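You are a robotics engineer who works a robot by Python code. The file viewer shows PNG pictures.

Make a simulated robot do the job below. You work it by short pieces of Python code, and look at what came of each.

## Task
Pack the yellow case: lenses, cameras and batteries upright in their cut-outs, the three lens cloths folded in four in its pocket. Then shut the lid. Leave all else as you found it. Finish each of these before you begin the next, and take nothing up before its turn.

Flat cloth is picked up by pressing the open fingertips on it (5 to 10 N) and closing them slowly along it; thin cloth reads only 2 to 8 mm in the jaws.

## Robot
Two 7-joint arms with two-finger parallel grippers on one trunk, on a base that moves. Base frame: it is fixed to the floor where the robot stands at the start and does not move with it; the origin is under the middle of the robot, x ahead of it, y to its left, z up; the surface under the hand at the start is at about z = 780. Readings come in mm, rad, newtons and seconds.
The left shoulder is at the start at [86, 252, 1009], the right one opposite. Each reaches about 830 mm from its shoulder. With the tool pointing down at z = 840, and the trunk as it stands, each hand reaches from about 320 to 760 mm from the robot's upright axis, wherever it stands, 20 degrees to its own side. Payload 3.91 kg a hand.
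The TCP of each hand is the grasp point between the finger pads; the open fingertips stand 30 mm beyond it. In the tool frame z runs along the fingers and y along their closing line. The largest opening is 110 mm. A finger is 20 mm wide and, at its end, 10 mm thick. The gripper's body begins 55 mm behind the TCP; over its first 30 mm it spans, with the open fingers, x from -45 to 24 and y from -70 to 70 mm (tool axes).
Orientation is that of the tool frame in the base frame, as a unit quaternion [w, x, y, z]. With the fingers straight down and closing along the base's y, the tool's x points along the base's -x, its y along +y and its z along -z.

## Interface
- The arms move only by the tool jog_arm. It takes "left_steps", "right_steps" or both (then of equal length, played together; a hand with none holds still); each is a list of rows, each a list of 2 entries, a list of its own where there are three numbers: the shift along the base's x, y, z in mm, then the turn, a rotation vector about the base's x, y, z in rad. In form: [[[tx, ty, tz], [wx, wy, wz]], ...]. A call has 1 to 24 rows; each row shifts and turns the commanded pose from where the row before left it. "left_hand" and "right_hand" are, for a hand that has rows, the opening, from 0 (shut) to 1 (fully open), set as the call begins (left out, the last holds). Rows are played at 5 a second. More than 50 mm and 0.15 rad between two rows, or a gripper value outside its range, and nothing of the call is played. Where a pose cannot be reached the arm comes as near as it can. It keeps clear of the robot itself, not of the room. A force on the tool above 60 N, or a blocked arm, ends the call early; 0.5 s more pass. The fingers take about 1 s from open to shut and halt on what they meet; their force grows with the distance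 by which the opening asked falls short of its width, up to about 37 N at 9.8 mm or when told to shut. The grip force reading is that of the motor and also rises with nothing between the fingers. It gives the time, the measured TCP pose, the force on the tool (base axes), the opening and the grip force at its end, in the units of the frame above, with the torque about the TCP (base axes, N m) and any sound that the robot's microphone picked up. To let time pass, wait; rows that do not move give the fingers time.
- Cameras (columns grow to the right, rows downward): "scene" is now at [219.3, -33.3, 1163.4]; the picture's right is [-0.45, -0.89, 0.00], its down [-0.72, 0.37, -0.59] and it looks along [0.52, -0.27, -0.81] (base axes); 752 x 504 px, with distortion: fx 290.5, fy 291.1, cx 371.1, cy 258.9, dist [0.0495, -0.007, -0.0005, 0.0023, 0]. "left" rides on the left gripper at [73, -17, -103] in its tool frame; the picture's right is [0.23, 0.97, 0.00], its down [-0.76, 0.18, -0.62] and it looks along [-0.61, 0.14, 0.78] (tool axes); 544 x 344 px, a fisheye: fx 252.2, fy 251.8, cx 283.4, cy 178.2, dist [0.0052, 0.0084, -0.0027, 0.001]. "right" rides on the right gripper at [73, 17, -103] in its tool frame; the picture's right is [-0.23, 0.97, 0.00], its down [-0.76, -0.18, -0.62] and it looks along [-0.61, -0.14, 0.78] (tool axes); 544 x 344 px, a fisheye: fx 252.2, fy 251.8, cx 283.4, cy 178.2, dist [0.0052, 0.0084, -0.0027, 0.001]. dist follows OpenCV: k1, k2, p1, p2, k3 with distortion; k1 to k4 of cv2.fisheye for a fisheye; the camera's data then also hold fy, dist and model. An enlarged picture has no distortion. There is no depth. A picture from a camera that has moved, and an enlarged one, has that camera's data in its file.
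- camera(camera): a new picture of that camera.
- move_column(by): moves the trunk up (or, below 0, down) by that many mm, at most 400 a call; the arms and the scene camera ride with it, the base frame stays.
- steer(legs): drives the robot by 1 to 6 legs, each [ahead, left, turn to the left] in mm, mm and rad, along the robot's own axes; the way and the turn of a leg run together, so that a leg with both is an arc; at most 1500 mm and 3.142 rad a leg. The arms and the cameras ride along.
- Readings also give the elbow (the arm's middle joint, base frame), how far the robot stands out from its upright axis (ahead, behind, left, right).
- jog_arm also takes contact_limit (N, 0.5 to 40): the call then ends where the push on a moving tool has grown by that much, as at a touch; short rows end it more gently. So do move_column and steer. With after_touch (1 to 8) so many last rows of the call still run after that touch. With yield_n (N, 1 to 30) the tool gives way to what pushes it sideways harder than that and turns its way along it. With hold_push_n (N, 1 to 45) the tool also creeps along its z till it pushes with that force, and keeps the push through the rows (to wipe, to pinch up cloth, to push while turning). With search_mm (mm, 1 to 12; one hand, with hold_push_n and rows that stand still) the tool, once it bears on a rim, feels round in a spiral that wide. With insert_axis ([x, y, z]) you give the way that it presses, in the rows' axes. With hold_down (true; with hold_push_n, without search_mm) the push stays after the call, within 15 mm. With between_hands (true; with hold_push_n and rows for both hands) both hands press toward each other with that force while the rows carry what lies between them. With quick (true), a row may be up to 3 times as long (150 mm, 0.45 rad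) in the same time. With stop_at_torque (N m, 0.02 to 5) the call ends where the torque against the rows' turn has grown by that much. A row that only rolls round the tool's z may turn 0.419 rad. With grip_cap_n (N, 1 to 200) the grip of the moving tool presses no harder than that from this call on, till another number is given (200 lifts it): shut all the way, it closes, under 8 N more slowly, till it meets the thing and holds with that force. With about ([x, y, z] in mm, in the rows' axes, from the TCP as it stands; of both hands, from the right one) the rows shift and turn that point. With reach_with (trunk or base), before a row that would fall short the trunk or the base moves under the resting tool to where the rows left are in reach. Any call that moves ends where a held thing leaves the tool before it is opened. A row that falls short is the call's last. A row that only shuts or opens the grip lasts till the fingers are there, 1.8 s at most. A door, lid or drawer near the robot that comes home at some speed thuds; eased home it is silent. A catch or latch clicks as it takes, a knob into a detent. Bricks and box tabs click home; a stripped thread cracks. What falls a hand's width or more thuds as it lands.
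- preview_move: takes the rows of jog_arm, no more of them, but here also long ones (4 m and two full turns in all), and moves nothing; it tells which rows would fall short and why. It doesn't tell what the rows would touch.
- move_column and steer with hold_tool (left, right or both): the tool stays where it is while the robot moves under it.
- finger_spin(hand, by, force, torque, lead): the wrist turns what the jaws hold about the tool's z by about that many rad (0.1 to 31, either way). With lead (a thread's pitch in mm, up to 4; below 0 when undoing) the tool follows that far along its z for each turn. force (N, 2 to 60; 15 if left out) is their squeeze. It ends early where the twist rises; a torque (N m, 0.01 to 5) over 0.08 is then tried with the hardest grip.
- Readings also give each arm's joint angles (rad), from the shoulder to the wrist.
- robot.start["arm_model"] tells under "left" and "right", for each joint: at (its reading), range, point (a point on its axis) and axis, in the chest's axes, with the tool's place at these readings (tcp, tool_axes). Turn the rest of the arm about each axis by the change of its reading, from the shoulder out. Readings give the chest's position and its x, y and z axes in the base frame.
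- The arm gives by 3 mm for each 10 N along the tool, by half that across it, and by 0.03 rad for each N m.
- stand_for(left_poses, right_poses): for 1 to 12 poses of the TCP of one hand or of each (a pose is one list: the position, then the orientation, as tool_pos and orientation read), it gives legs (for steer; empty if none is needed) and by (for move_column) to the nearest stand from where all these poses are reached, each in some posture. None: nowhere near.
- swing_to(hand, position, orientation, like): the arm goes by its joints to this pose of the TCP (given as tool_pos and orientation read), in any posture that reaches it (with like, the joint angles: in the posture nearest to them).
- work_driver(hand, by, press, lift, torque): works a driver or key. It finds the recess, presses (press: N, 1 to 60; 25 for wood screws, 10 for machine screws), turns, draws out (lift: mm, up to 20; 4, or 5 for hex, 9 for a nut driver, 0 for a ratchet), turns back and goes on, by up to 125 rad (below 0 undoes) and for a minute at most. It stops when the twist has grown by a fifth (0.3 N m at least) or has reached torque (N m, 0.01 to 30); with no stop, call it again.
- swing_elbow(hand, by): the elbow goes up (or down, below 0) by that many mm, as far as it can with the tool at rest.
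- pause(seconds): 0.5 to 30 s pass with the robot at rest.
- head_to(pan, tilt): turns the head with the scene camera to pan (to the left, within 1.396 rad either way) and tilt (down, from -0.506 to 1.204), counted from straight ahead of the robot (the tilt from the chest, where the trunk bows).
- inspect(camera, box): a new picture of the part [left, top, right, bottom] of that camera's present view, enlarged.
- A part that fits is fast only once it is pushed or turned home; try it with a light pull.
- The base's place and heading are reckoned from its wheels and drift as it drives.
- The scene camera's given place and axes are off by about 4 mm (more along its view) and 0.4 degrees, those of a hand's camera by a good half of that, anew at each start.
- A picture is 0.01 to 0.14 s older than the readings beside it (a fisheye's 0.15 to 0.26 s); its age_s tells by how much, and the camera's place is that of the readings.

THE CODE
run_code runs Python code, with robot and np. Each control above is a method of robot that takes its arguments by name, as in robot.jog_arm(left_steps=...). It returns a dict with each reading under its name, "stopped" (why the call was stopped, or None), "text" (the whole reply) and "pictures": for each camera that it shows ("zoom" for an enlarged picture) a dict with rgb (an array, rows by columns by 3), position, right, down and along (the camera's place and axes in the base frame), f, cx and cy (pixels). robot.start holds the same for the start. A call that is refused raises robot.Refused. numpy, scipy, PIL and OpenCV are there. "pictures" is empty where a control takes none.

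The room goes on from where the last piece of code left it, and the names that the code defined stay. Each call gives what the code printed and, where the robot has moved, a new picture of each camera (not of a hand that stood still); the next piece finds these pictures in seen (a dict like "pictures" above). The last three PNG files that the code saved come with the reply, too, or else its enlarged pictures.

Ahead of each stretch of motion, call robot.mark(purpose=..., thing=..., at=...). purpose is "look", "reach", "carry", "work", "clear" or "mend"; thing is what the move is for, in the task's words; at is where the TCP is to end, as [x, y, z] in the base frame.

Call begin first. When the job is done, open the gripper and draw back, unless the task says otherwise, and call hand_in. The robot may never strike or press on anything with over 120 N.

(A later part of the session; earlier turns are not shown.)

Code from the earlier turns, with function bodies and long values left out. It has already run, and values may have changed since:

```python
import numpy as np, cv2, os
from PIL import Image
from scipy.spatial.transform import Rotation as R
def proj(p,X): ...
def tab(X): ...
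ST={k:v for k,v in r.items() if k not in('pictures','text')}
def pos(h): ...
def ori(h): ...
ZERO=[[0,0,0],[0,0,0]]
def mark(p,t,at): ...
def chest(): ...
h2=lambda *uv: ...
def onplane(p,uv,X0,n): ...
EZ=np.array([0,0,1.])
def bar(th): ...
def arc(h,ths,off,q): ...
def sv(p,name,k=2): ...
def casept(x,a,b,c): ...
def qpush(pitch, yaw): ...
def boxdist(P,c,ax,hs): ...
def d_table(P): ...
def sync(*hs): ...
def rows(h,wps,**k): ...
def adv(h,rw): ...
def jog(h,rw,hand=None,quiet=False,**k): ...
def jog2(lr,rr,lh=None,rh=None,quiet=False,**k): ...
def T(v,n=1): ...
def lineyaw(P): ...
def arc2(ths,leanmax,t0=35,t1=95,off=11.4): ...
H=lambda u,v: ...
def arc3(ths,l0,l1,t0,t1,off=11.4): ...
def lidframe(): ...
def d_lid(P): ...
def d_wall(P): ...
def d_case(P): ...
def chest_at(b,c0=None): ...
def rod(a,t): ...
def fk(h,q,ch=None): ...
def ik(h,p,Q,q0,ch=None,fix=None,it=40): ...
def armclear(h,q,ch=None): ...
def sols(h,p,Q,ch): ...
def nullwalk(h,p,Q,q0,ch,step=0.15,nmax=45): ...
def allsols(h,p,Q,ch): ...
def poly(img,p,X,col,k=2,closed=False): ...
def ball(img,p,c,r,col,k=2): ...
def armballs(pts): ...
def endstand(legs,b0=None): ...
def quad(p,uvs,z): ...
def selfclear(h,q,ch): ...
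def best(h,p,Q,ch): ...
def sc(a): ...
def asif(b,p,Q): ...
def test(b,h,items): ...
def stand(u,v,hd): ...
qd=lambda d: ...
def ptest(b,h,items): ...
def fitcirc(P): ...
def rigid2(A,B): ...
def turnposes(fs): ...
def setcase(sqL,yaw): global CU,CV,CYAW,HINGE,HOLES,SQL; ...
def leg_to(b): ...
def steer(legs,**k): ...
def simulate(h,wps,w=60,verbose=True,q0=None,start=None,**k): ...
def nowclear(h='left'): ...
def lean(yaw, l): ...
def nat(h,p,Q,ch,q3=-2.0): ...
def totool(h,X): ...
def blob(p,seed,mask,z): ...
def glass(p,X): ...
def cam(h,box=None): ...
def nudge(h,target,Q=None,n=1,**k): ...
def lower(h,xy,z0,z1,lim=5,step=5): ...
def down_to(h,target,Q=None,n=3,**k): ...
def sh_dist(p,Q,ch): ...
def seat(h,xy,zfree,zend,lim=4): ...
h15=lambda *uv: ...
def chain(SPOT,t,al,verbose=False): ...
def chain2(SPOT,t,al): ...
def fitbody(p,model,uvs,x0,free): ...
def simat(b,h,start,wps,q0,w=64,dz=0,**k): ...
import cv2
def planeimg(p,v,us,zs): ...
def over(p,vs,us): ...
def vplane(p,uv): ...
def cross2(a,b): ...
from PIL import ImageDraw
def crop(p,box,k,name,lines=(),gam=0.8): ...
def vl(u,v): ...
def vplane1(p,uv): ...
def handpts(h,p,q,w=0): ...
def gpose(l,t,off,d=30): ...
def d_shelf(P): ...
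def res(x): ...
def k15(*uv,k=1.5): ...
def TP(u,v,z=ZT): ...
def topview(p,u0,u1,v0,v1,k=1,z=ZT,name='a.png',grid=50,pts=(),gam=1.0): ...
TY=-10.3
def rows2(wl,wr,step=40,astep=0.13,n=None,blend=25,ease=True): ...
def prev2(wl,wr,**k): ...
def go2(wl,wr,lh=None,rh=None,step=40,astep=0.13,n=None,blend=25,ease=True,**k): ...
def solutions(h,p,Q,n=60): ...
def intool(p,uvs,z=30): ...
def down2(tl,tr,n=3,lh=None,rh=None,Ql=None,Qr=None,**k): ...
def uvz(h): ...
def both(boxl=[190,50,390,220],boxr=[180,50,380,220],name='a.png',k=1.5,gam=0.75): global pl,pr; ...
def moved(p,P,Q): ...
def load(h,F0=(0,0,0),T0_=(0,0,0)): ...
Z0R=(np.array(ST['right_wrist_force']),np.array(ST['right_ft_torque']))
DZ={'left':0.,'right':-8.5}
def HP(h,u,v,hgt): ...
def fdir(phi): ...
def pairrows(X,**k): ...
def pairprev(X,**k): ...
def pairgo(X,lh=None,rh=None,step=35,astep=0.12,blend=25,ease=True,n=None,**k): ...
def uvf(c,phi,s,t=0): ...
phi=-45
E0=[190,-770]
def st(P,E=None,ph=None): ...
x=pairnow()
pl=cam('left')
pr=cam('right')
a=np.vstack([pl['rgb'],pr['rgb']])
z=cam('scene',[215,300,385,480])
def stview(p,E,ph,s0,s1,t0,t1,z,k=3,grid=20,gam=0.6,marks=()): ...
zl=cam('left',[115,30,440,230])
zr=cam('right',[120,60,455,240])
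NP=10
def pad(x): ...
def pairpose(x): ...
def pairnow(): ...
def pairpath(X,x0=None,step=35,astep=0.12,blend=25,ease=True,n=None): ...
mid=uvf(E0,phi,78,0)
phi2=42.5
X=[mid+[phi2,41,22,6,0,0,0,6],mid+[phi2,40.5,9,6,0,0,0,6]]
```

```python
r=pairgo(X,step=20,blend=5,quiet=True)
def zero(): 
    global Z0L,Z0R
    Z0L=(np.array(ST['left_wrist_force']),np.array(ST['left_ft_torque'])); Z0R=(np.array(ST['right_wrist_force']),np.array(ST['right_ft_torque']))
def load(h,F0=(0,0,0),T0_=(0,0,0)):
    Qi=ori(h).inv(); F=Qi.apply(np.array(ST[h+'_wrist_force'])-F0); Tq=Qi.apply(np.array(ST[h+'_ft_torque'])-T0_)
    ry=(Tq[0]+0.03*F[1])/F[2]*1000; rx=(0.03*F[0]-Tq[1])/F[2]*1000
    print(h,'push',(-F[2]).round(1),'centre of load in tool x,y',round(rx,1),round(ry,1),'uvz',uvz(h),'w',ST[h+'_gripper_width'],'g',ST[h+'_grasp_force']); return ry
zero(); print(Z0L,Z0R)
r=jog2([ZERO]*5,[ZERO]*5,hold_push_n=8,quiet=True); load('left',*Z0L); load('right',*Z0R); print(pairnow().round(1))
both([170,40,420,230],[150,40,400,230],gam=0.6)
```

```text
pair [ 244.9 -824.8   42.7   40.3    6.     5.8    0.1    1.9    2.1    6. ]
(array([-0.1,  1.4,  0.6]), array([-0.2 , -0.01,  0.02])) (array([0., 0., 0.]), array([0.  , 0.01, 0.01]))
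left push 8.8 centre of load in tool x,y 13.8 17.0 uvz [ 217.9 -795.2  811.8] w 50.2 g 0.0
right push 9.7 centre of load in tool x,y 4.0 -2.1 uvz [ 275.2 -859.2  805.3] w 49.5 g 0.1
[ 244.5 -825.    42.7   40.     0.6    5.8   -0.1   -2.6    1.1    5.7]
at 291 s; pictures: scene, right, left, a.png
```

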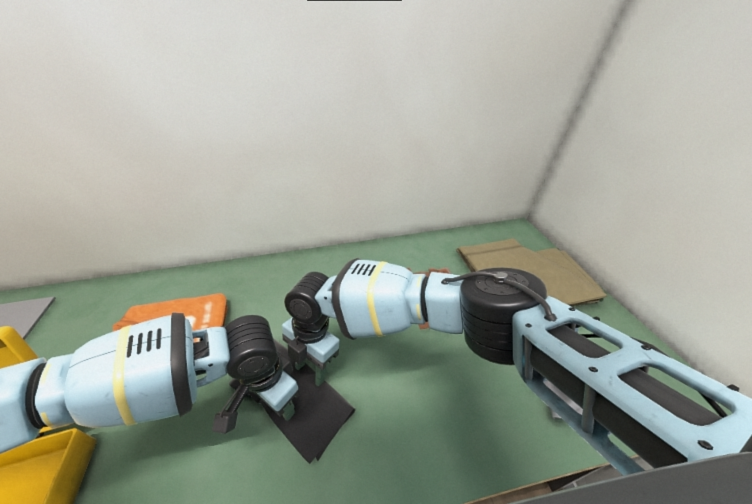

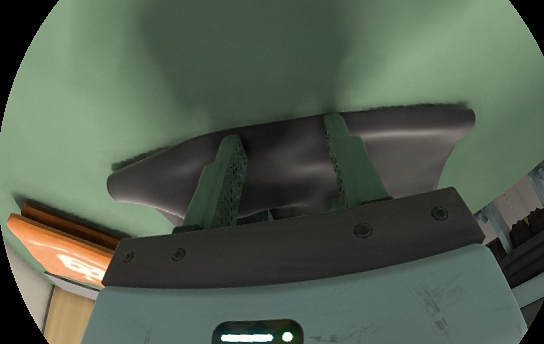

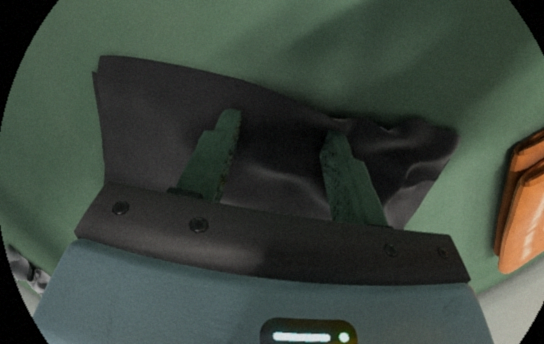

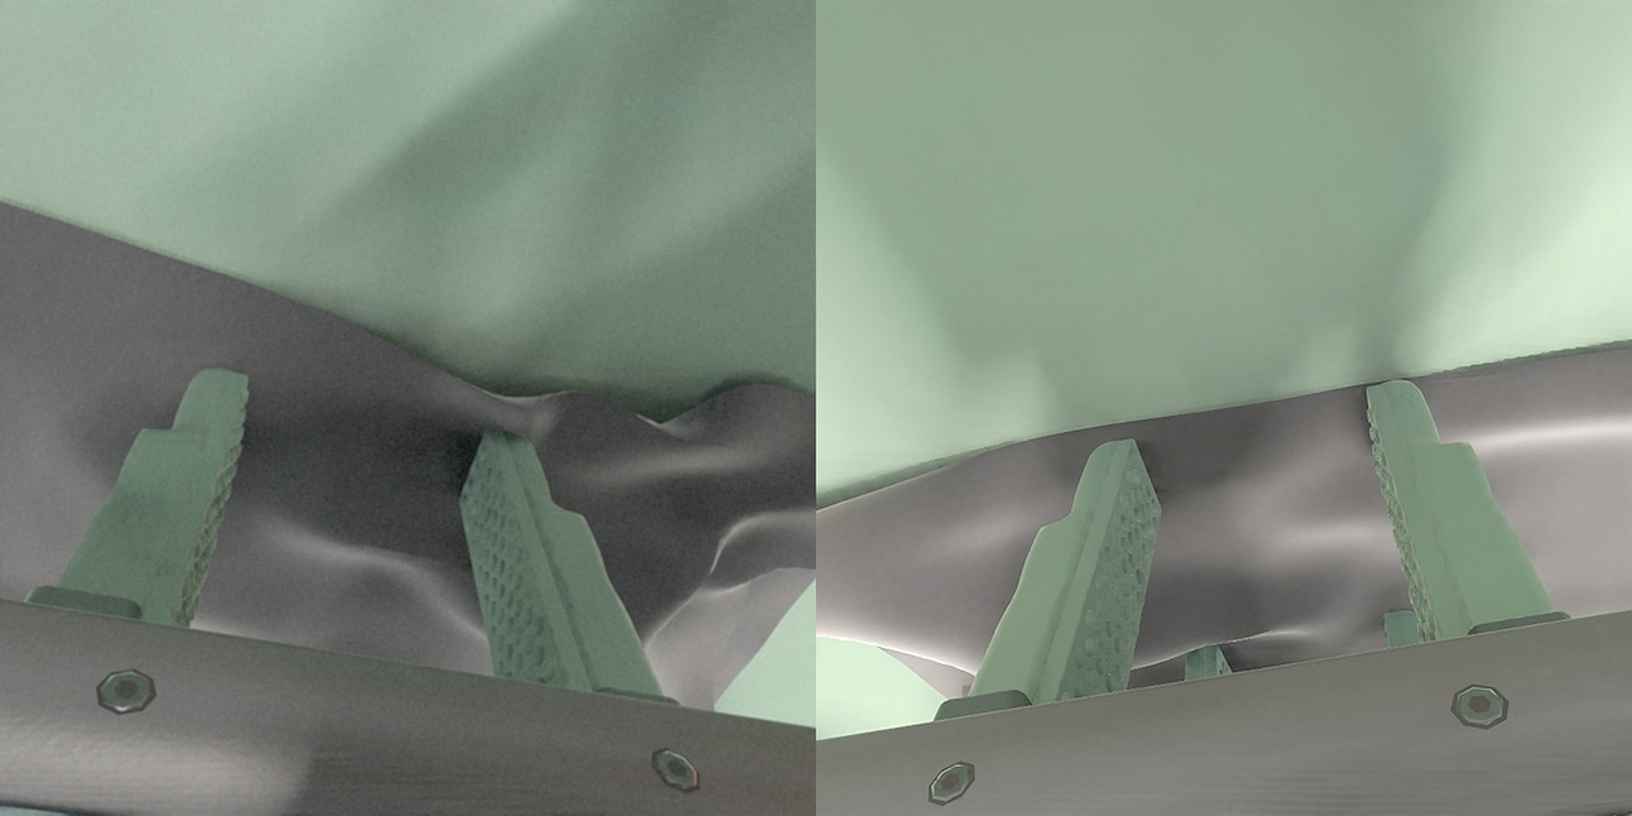

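```python
load('left',(-0.3,0.8,0.5),(-0.11,-0.02,0.01))
mark('work','grey lens cloth',pos('left'))
r=jog2([ZERO]*8,[ZERO]*8,lh=0,rh=0,hold_push_n=8,grip_cap_n=7.5,quiet=True); load('left',(-0.3,0.8,0.5),(-0.11,-0.02,0.01)); load('right',*Z0R)
both([140,30,440,230],[130,30,430,230],gam=0.6)
z=cam('scene',[215,300,385,480]); sv((255*(z['rgb']/255.)**0.7).astype(np.uint8),'b.png',k=1.5)
```

```text
left push 8.9 centre of load in tool x,y 4.4 8.8 uvz [ 217.9 -795.2  811.8] w 50.2 g 0.0
left push 8.4 centre of load in tool x,y 6.5 2.9 uvz [ 217.8 -795.5  811.7] w 3.8 g 9.1
right push 10.1 centre of load in tool x,y 5.2 -6.2 uvz [ 274.7 -858.3  805.3] w 2.5 g 18.6
at 296 s; pictures: scene, right, left, a.png, b.png
```

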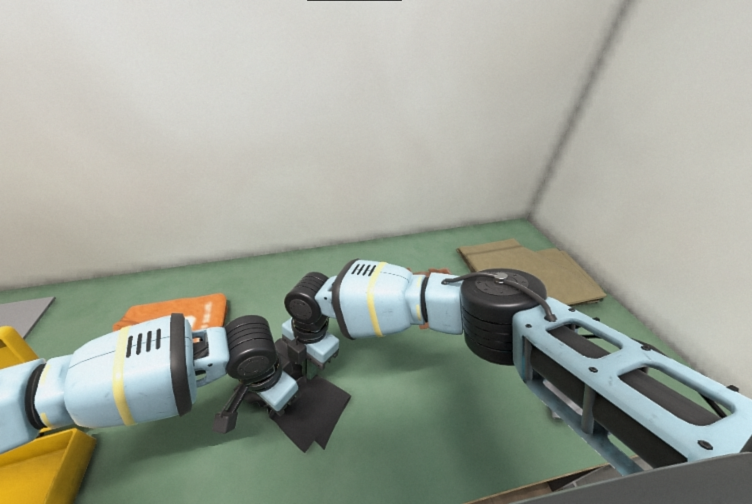

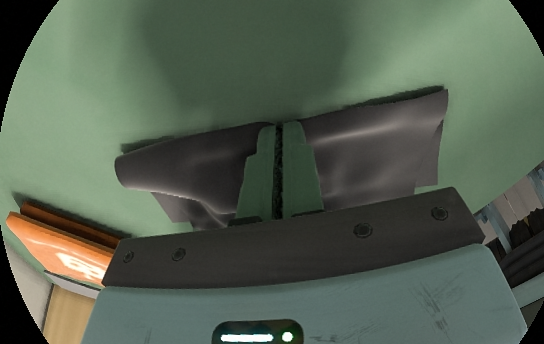

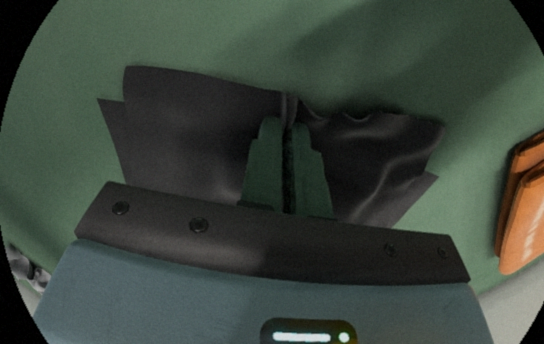

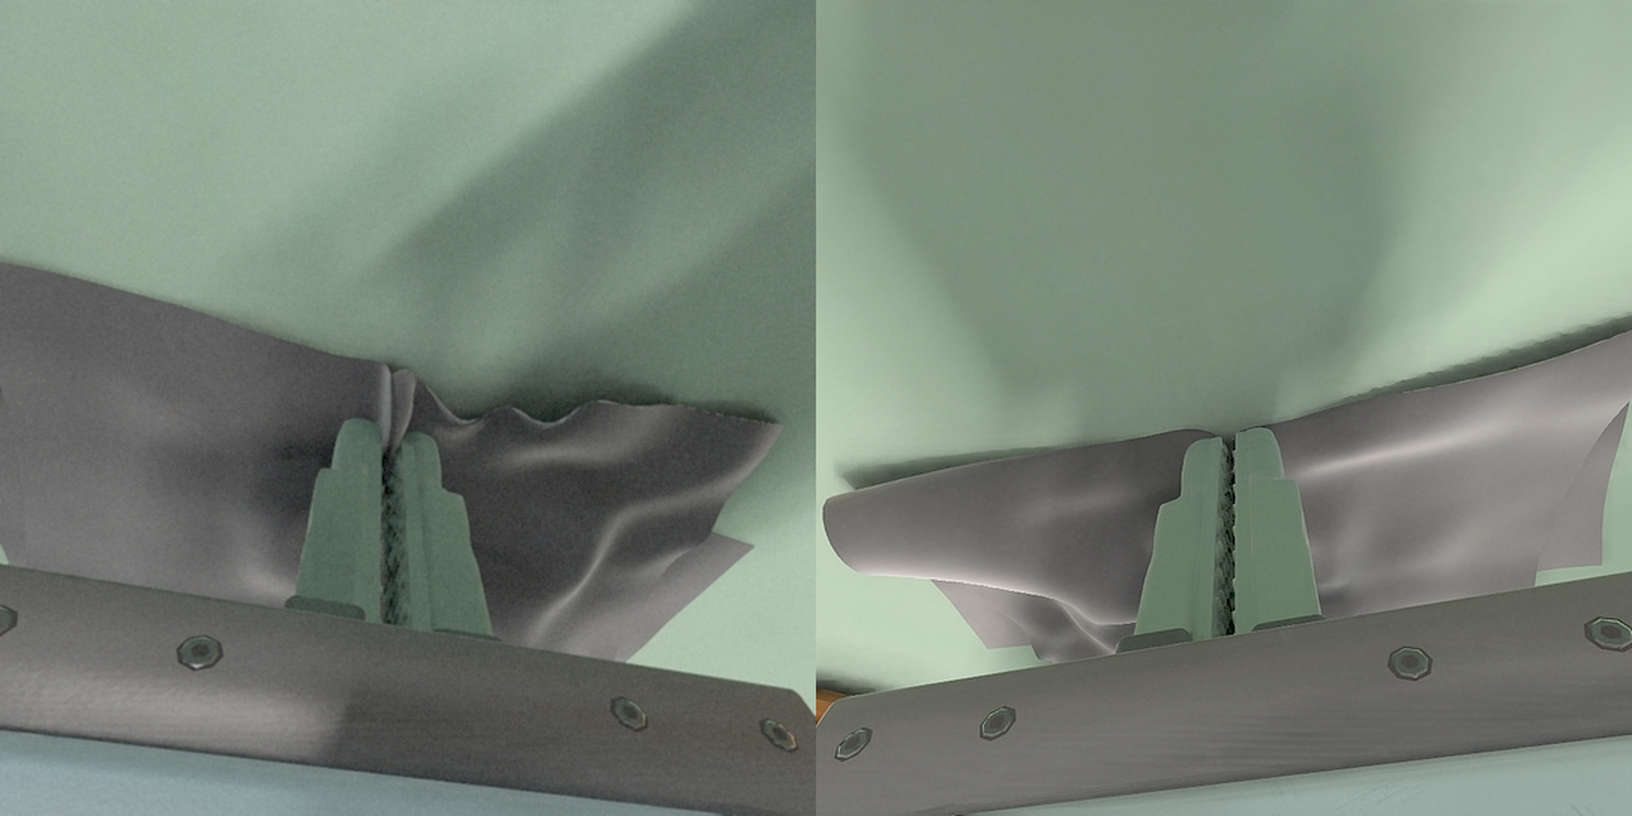

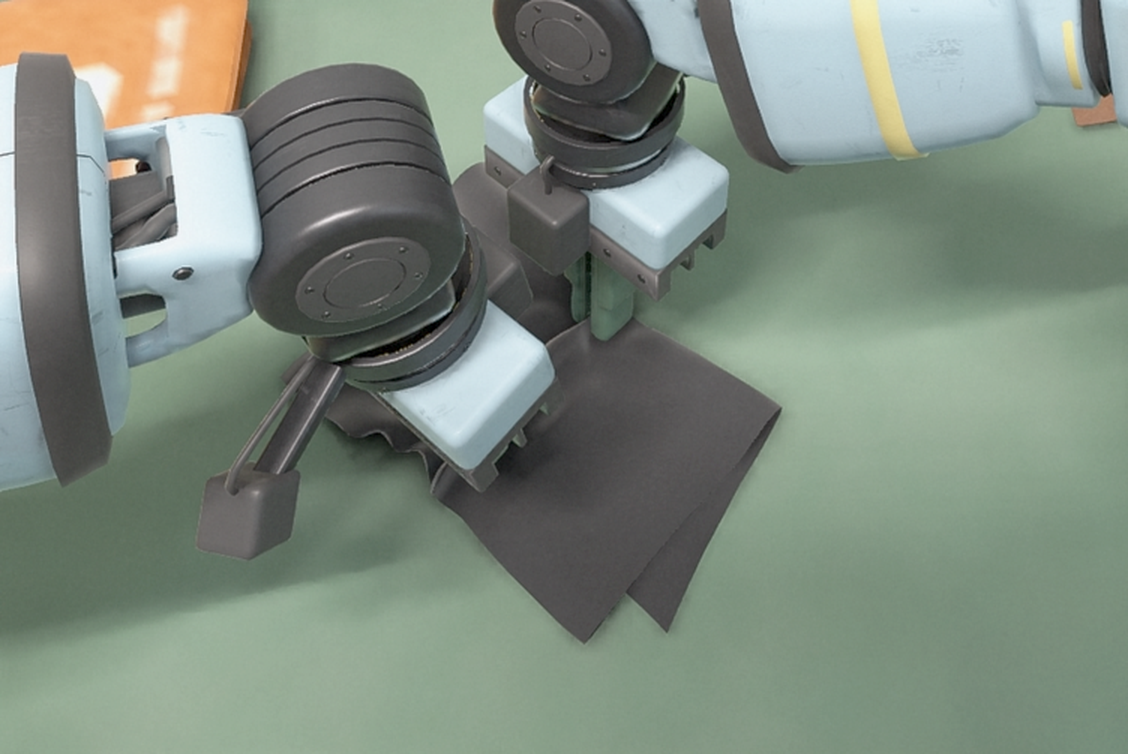

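```python
x=pairnow(); r=jog2([ZERO],[ZERO],lh=0,rh=0,grip_cap_n=25,quiet=True); print(ST['left_gripper_width'],ST['right_gripper_width'])
mark('carry','grey lens cloth',pairpose(mid+[phi2,40,150,6,0,0,0,6])[0][0])
r=pairgo([mid+[phi2,40.3,42,6,0,0,0,6]],step=14,quiet=True)
both([140,10,440,230],[130,10,430,230],gam=0.55)
z=cam('scene',[215,300,385,480]); sv((255*(z['rgb']/255.)**0.6).astype(np.uint8),'b.png',k=2)
```

```text
3.0 2.5
pair [ 245.4 -824.9   42.6   40.2   38.4    5.9   -0.     1.8    2.3    5.9]
at 299 s; pictures: scene, right, left, a.png, b.png
```

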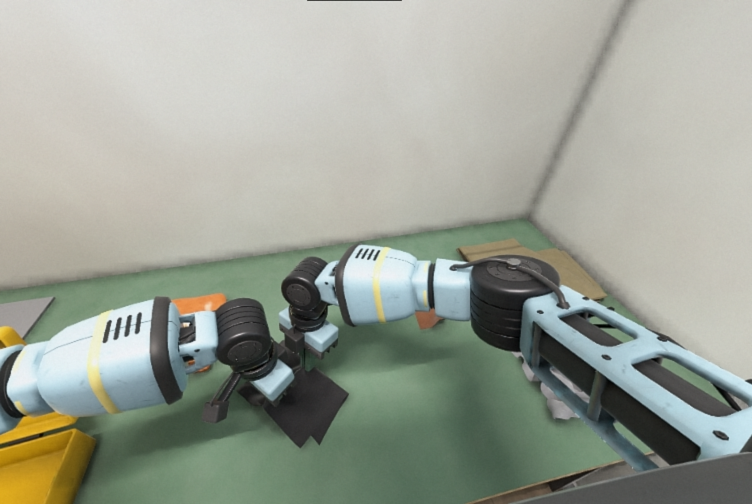

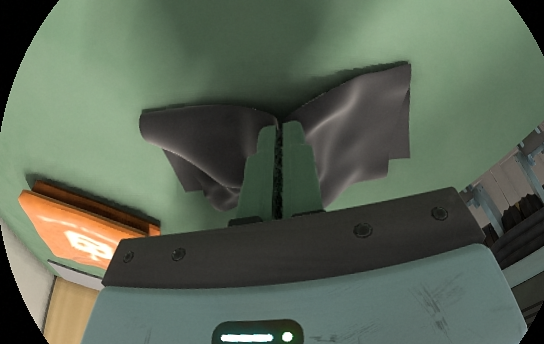

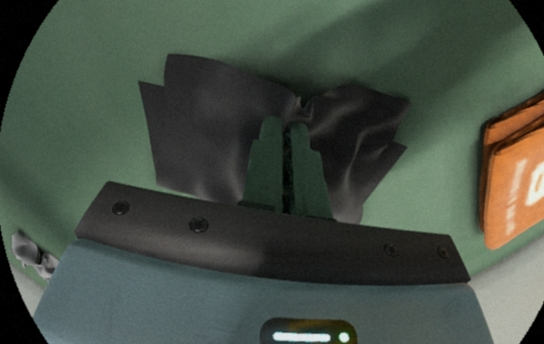

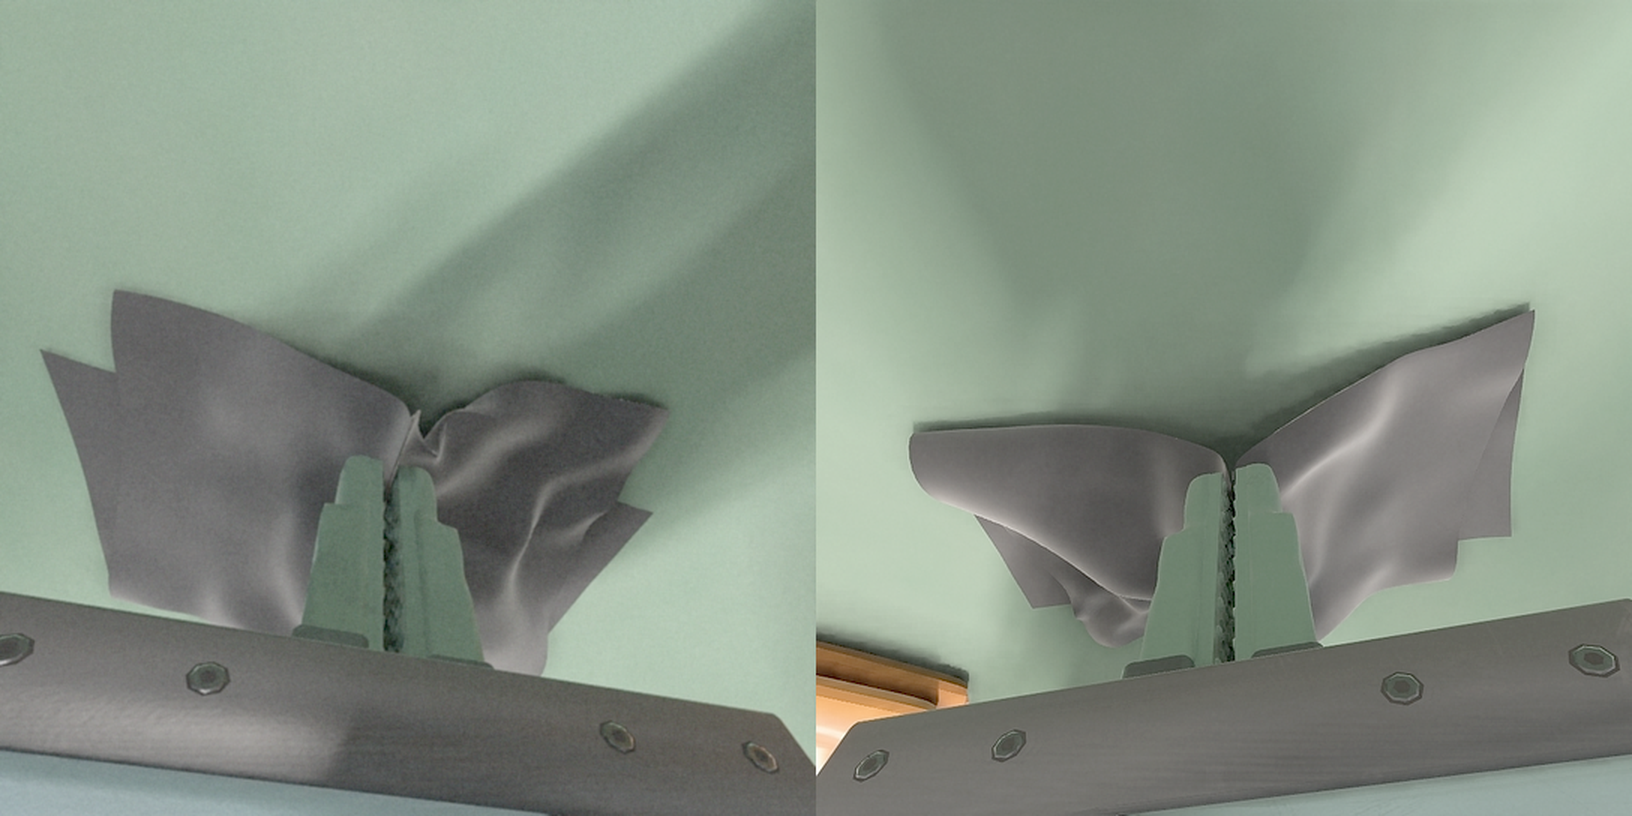

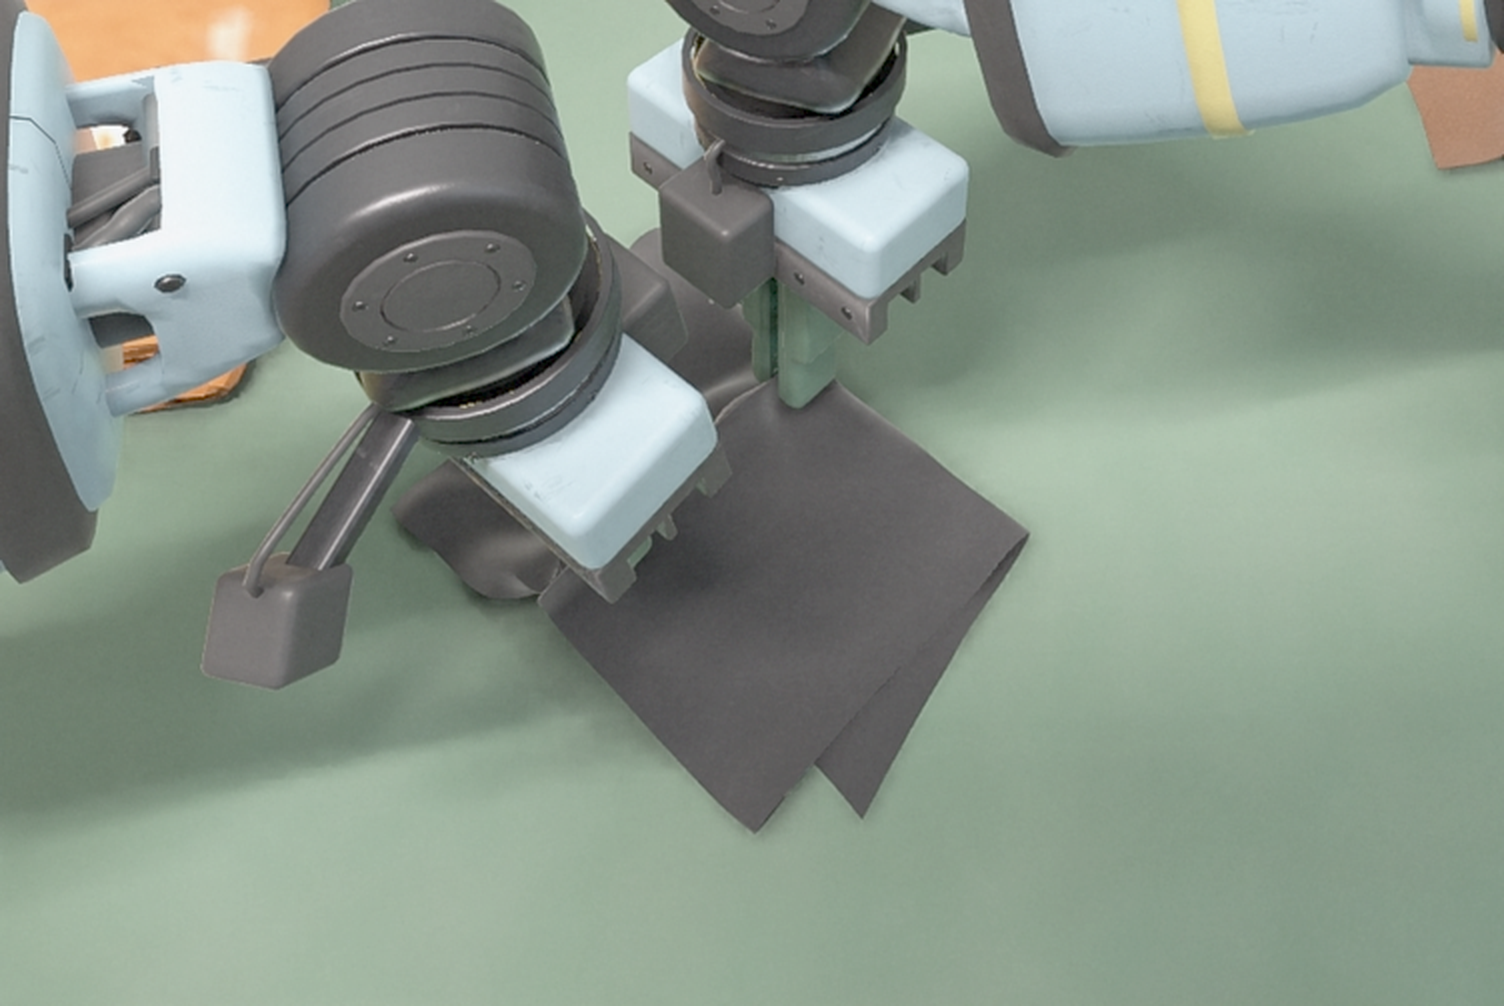

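```python
r=pairgo([mid+[phi2,40.3,150,6,0,0,0,6]],step=25,quiet=True)
both([200,10,380,170],[190,10,370,170],gam=0.55)
z=cam('scene',[215,320,345,450]); sv((255*(z['rgb']/255.)**0.6).astype(np.uint8),'b.png',k=2)
```

```text
pair [ 245.  -824.7   42.6   40.6  145.8    5.9   -0.     2.1    2.     6.1]
at 302 s; pictures: scene, right, left, a.png, b.png
```

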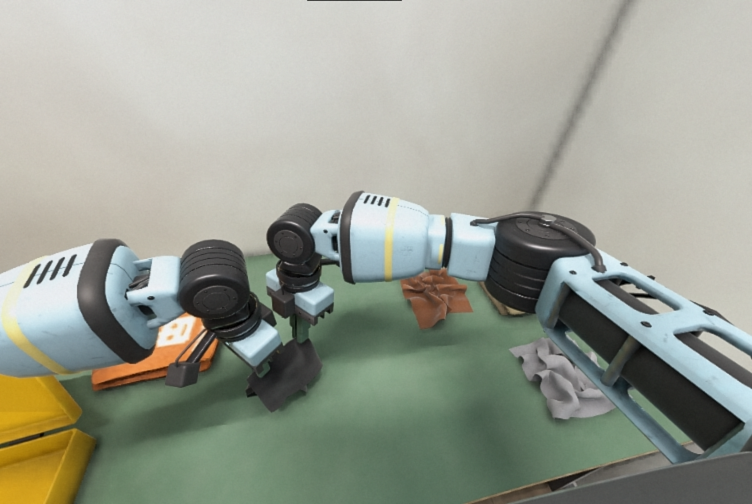

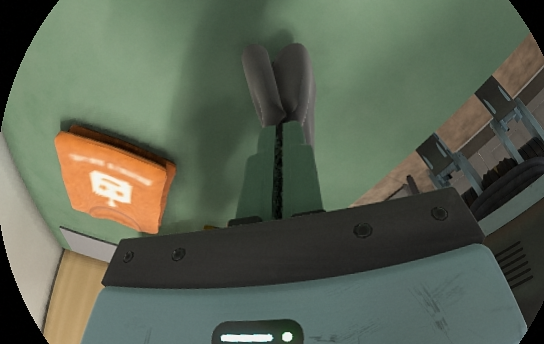

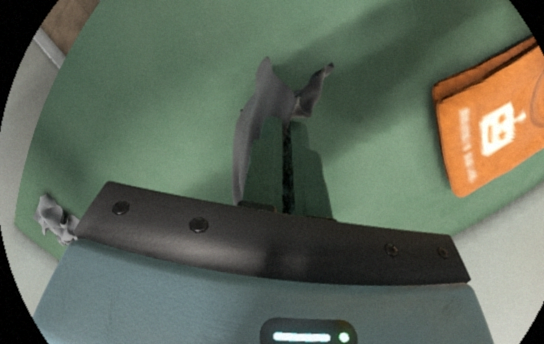

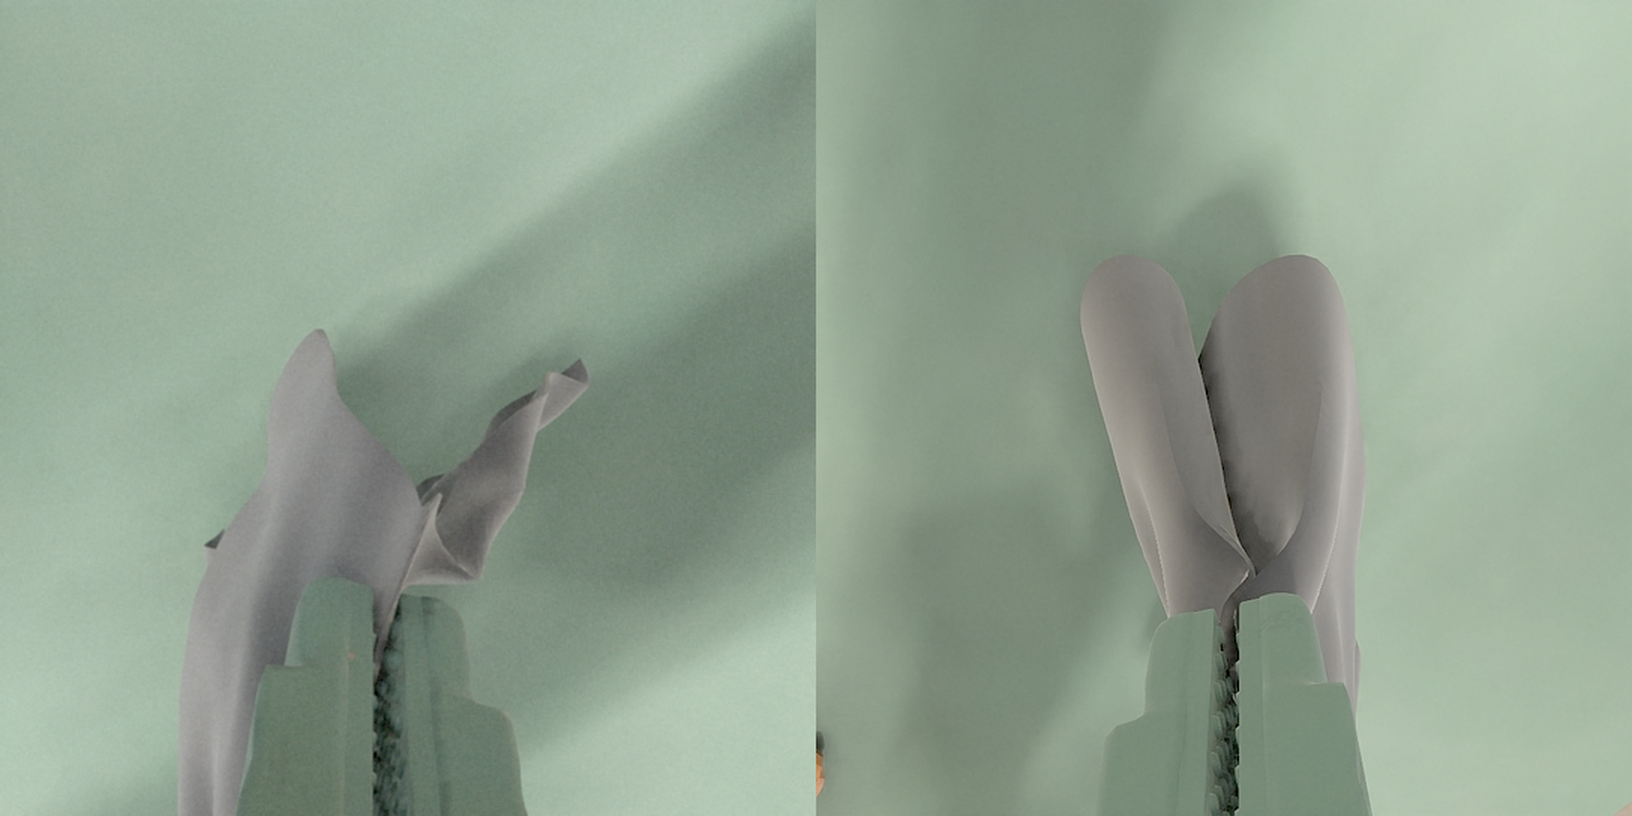

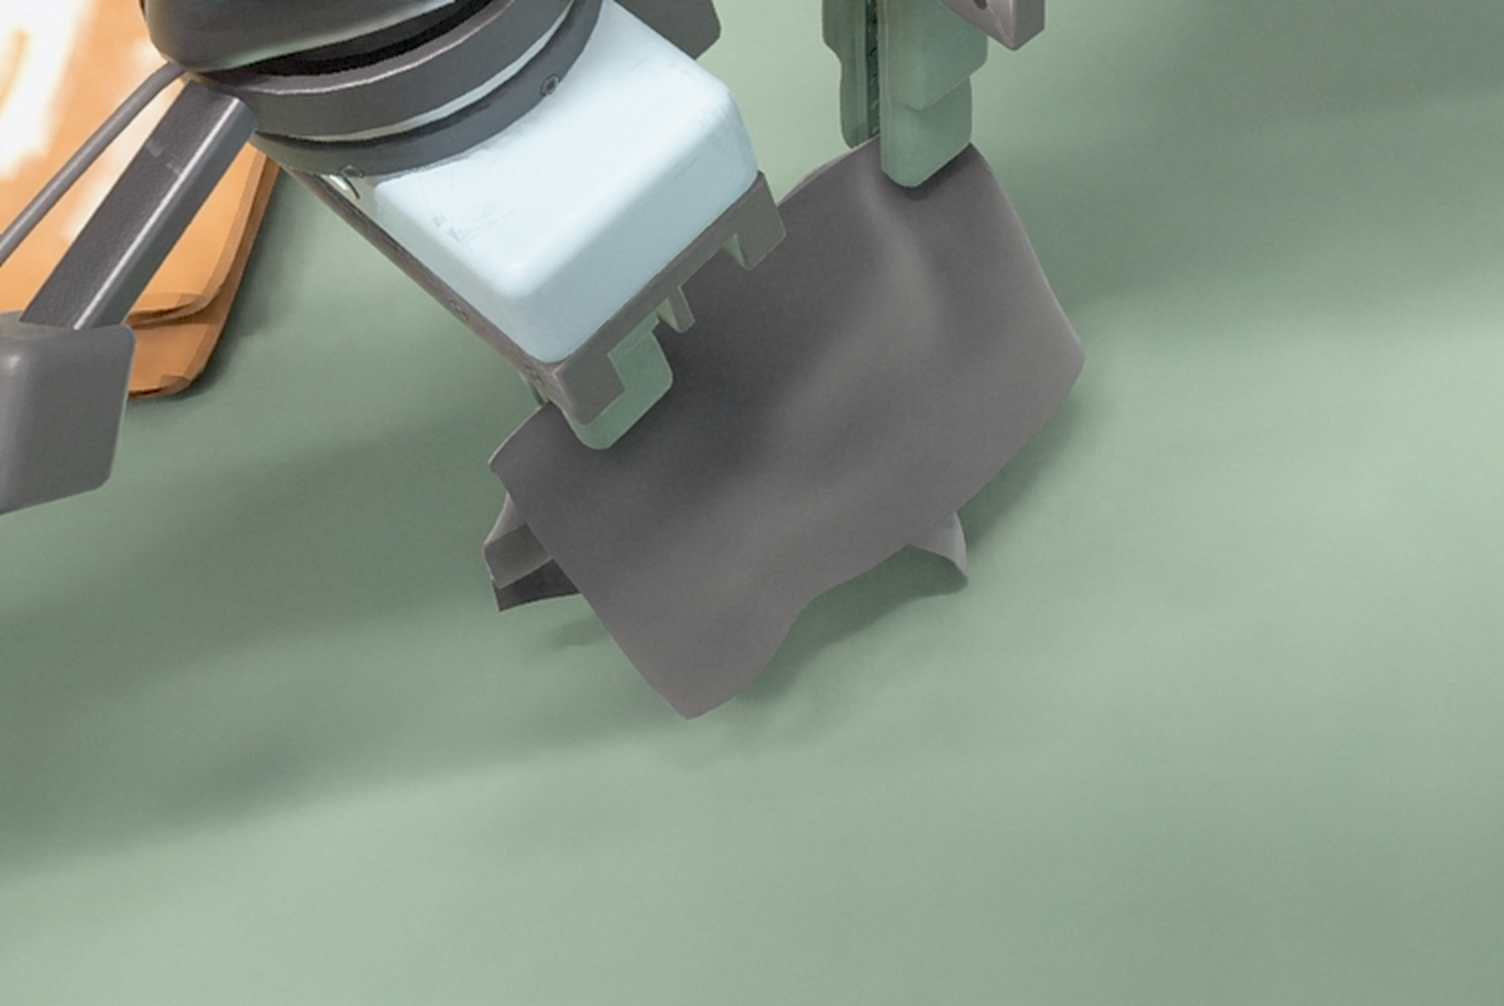

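```python
mark('mend','grey lens cloth',pairpose(mid+[phi2,40,10,6,0,0,0,6])[0][0])
r=pairgo([mid+[phi2,40.3,60,6,0,0,0,6]],step=22,quiet=True)
both([140,10,440,230],[130,10,430,230],gam=0.55)
z=cam('scene',[215,320,365,470]); sv((255*(z['rgb']/255.)**0.6).astype(np.uint8),'b.png',k=1.5)
```

```text
pair [ 245.3 -825.2   42.6   40.8   55.4    6.     0.     2.     1.2    6. ]
at 303 s; pictures: scene, right, left, a.png, b.png
```

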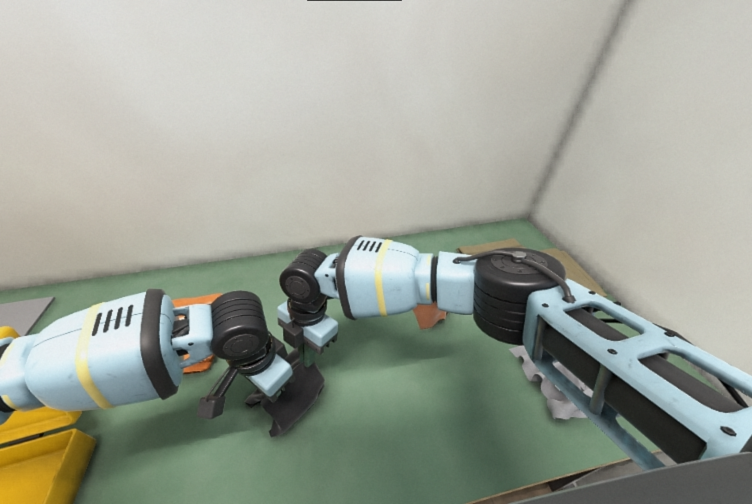

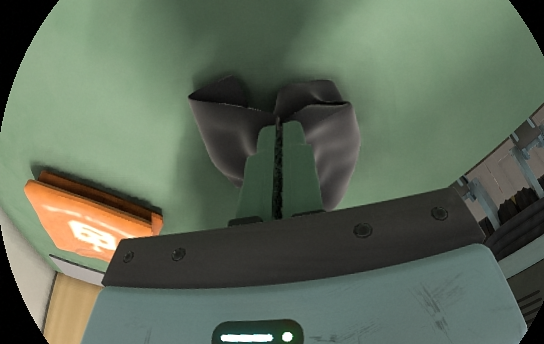

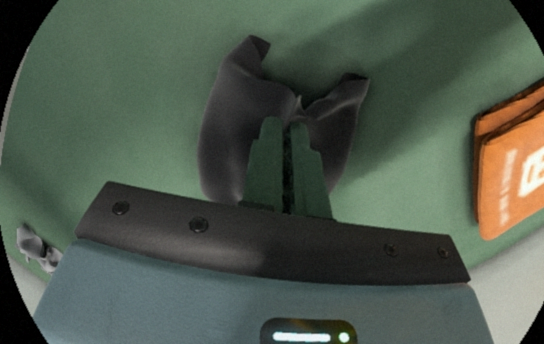

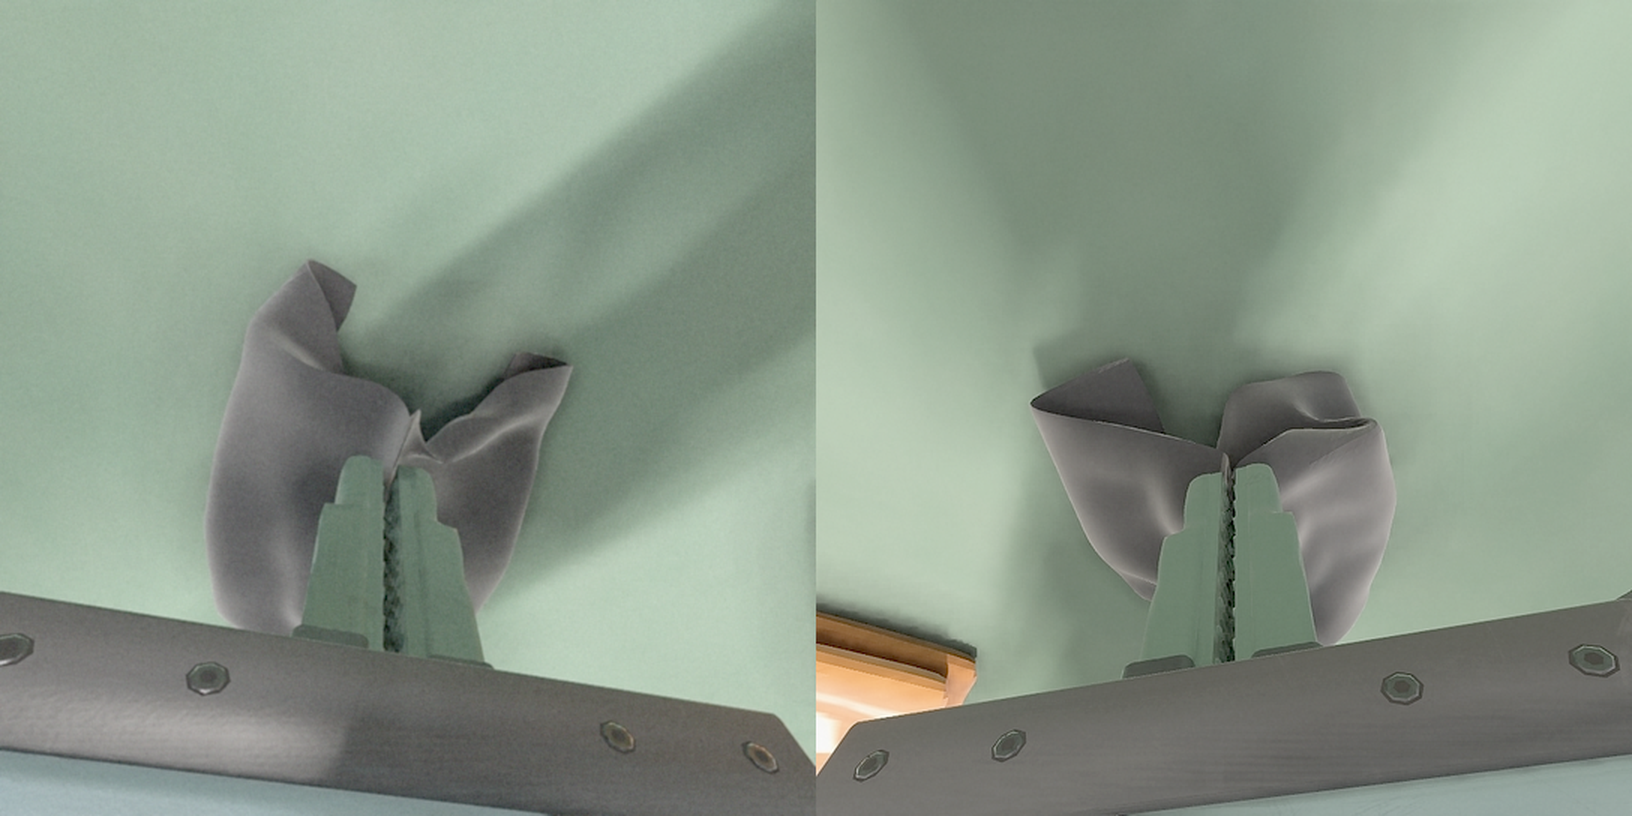

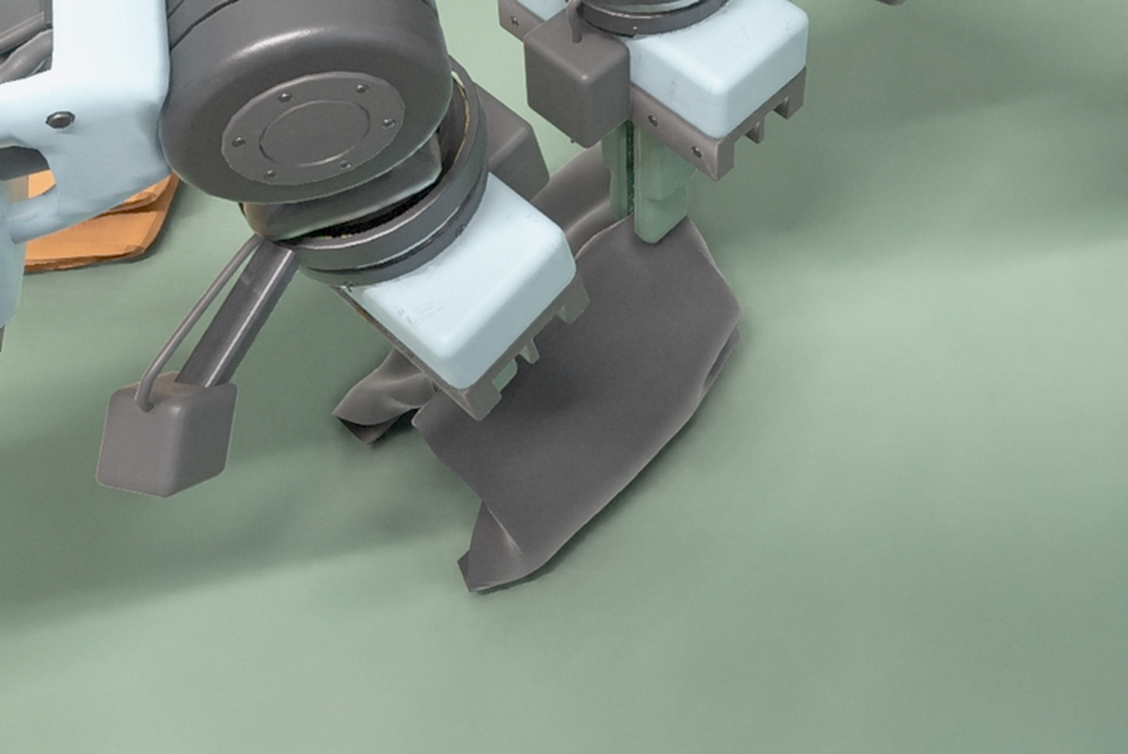

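```python
m2=uvf(E0,phi,96,0)
r=pairgo([m2+[phi2,40.3,38,6,0,0,0,6]],step=15,quiet=True)
r=jog2([ZERO]*2,[ZERO]*2,lh=40/110,rh=40/110,quiet=True); print(ST['left_gripper_width'],ST['right_gripper_width'])
X=[m2+[phi2,48,85,5,0,0,0,4],uvf(E0,phi,45,0)+[0,62,105,3,0,0,0,2],uvf(E0,phi,-5,0)+[-45,62,85,2]]
r=pairgo(X,step=35,astep=0.14,blend=15,quiet=True)
both([170,10,420,230],[150,10,400,230],gam=0.55)
z=cam('scene',[215,320,365,470]); sv((255*(z['rgb']/255.)**0.6).astype(np.uint8),'b.png',k=1.5)
```

```text
pair [ 258.2 -837.8   42.6   40.7   33.6    5.9    0.1    1.8    1.5    6. ]
39.8 40.5
pair [ 186.5 -765.8  -44.9   62.7   81.1    1.8    0.2    1.1   -0.4    0.1]
at 309 s; pictures: scene, right, left, a.png, b.png
```

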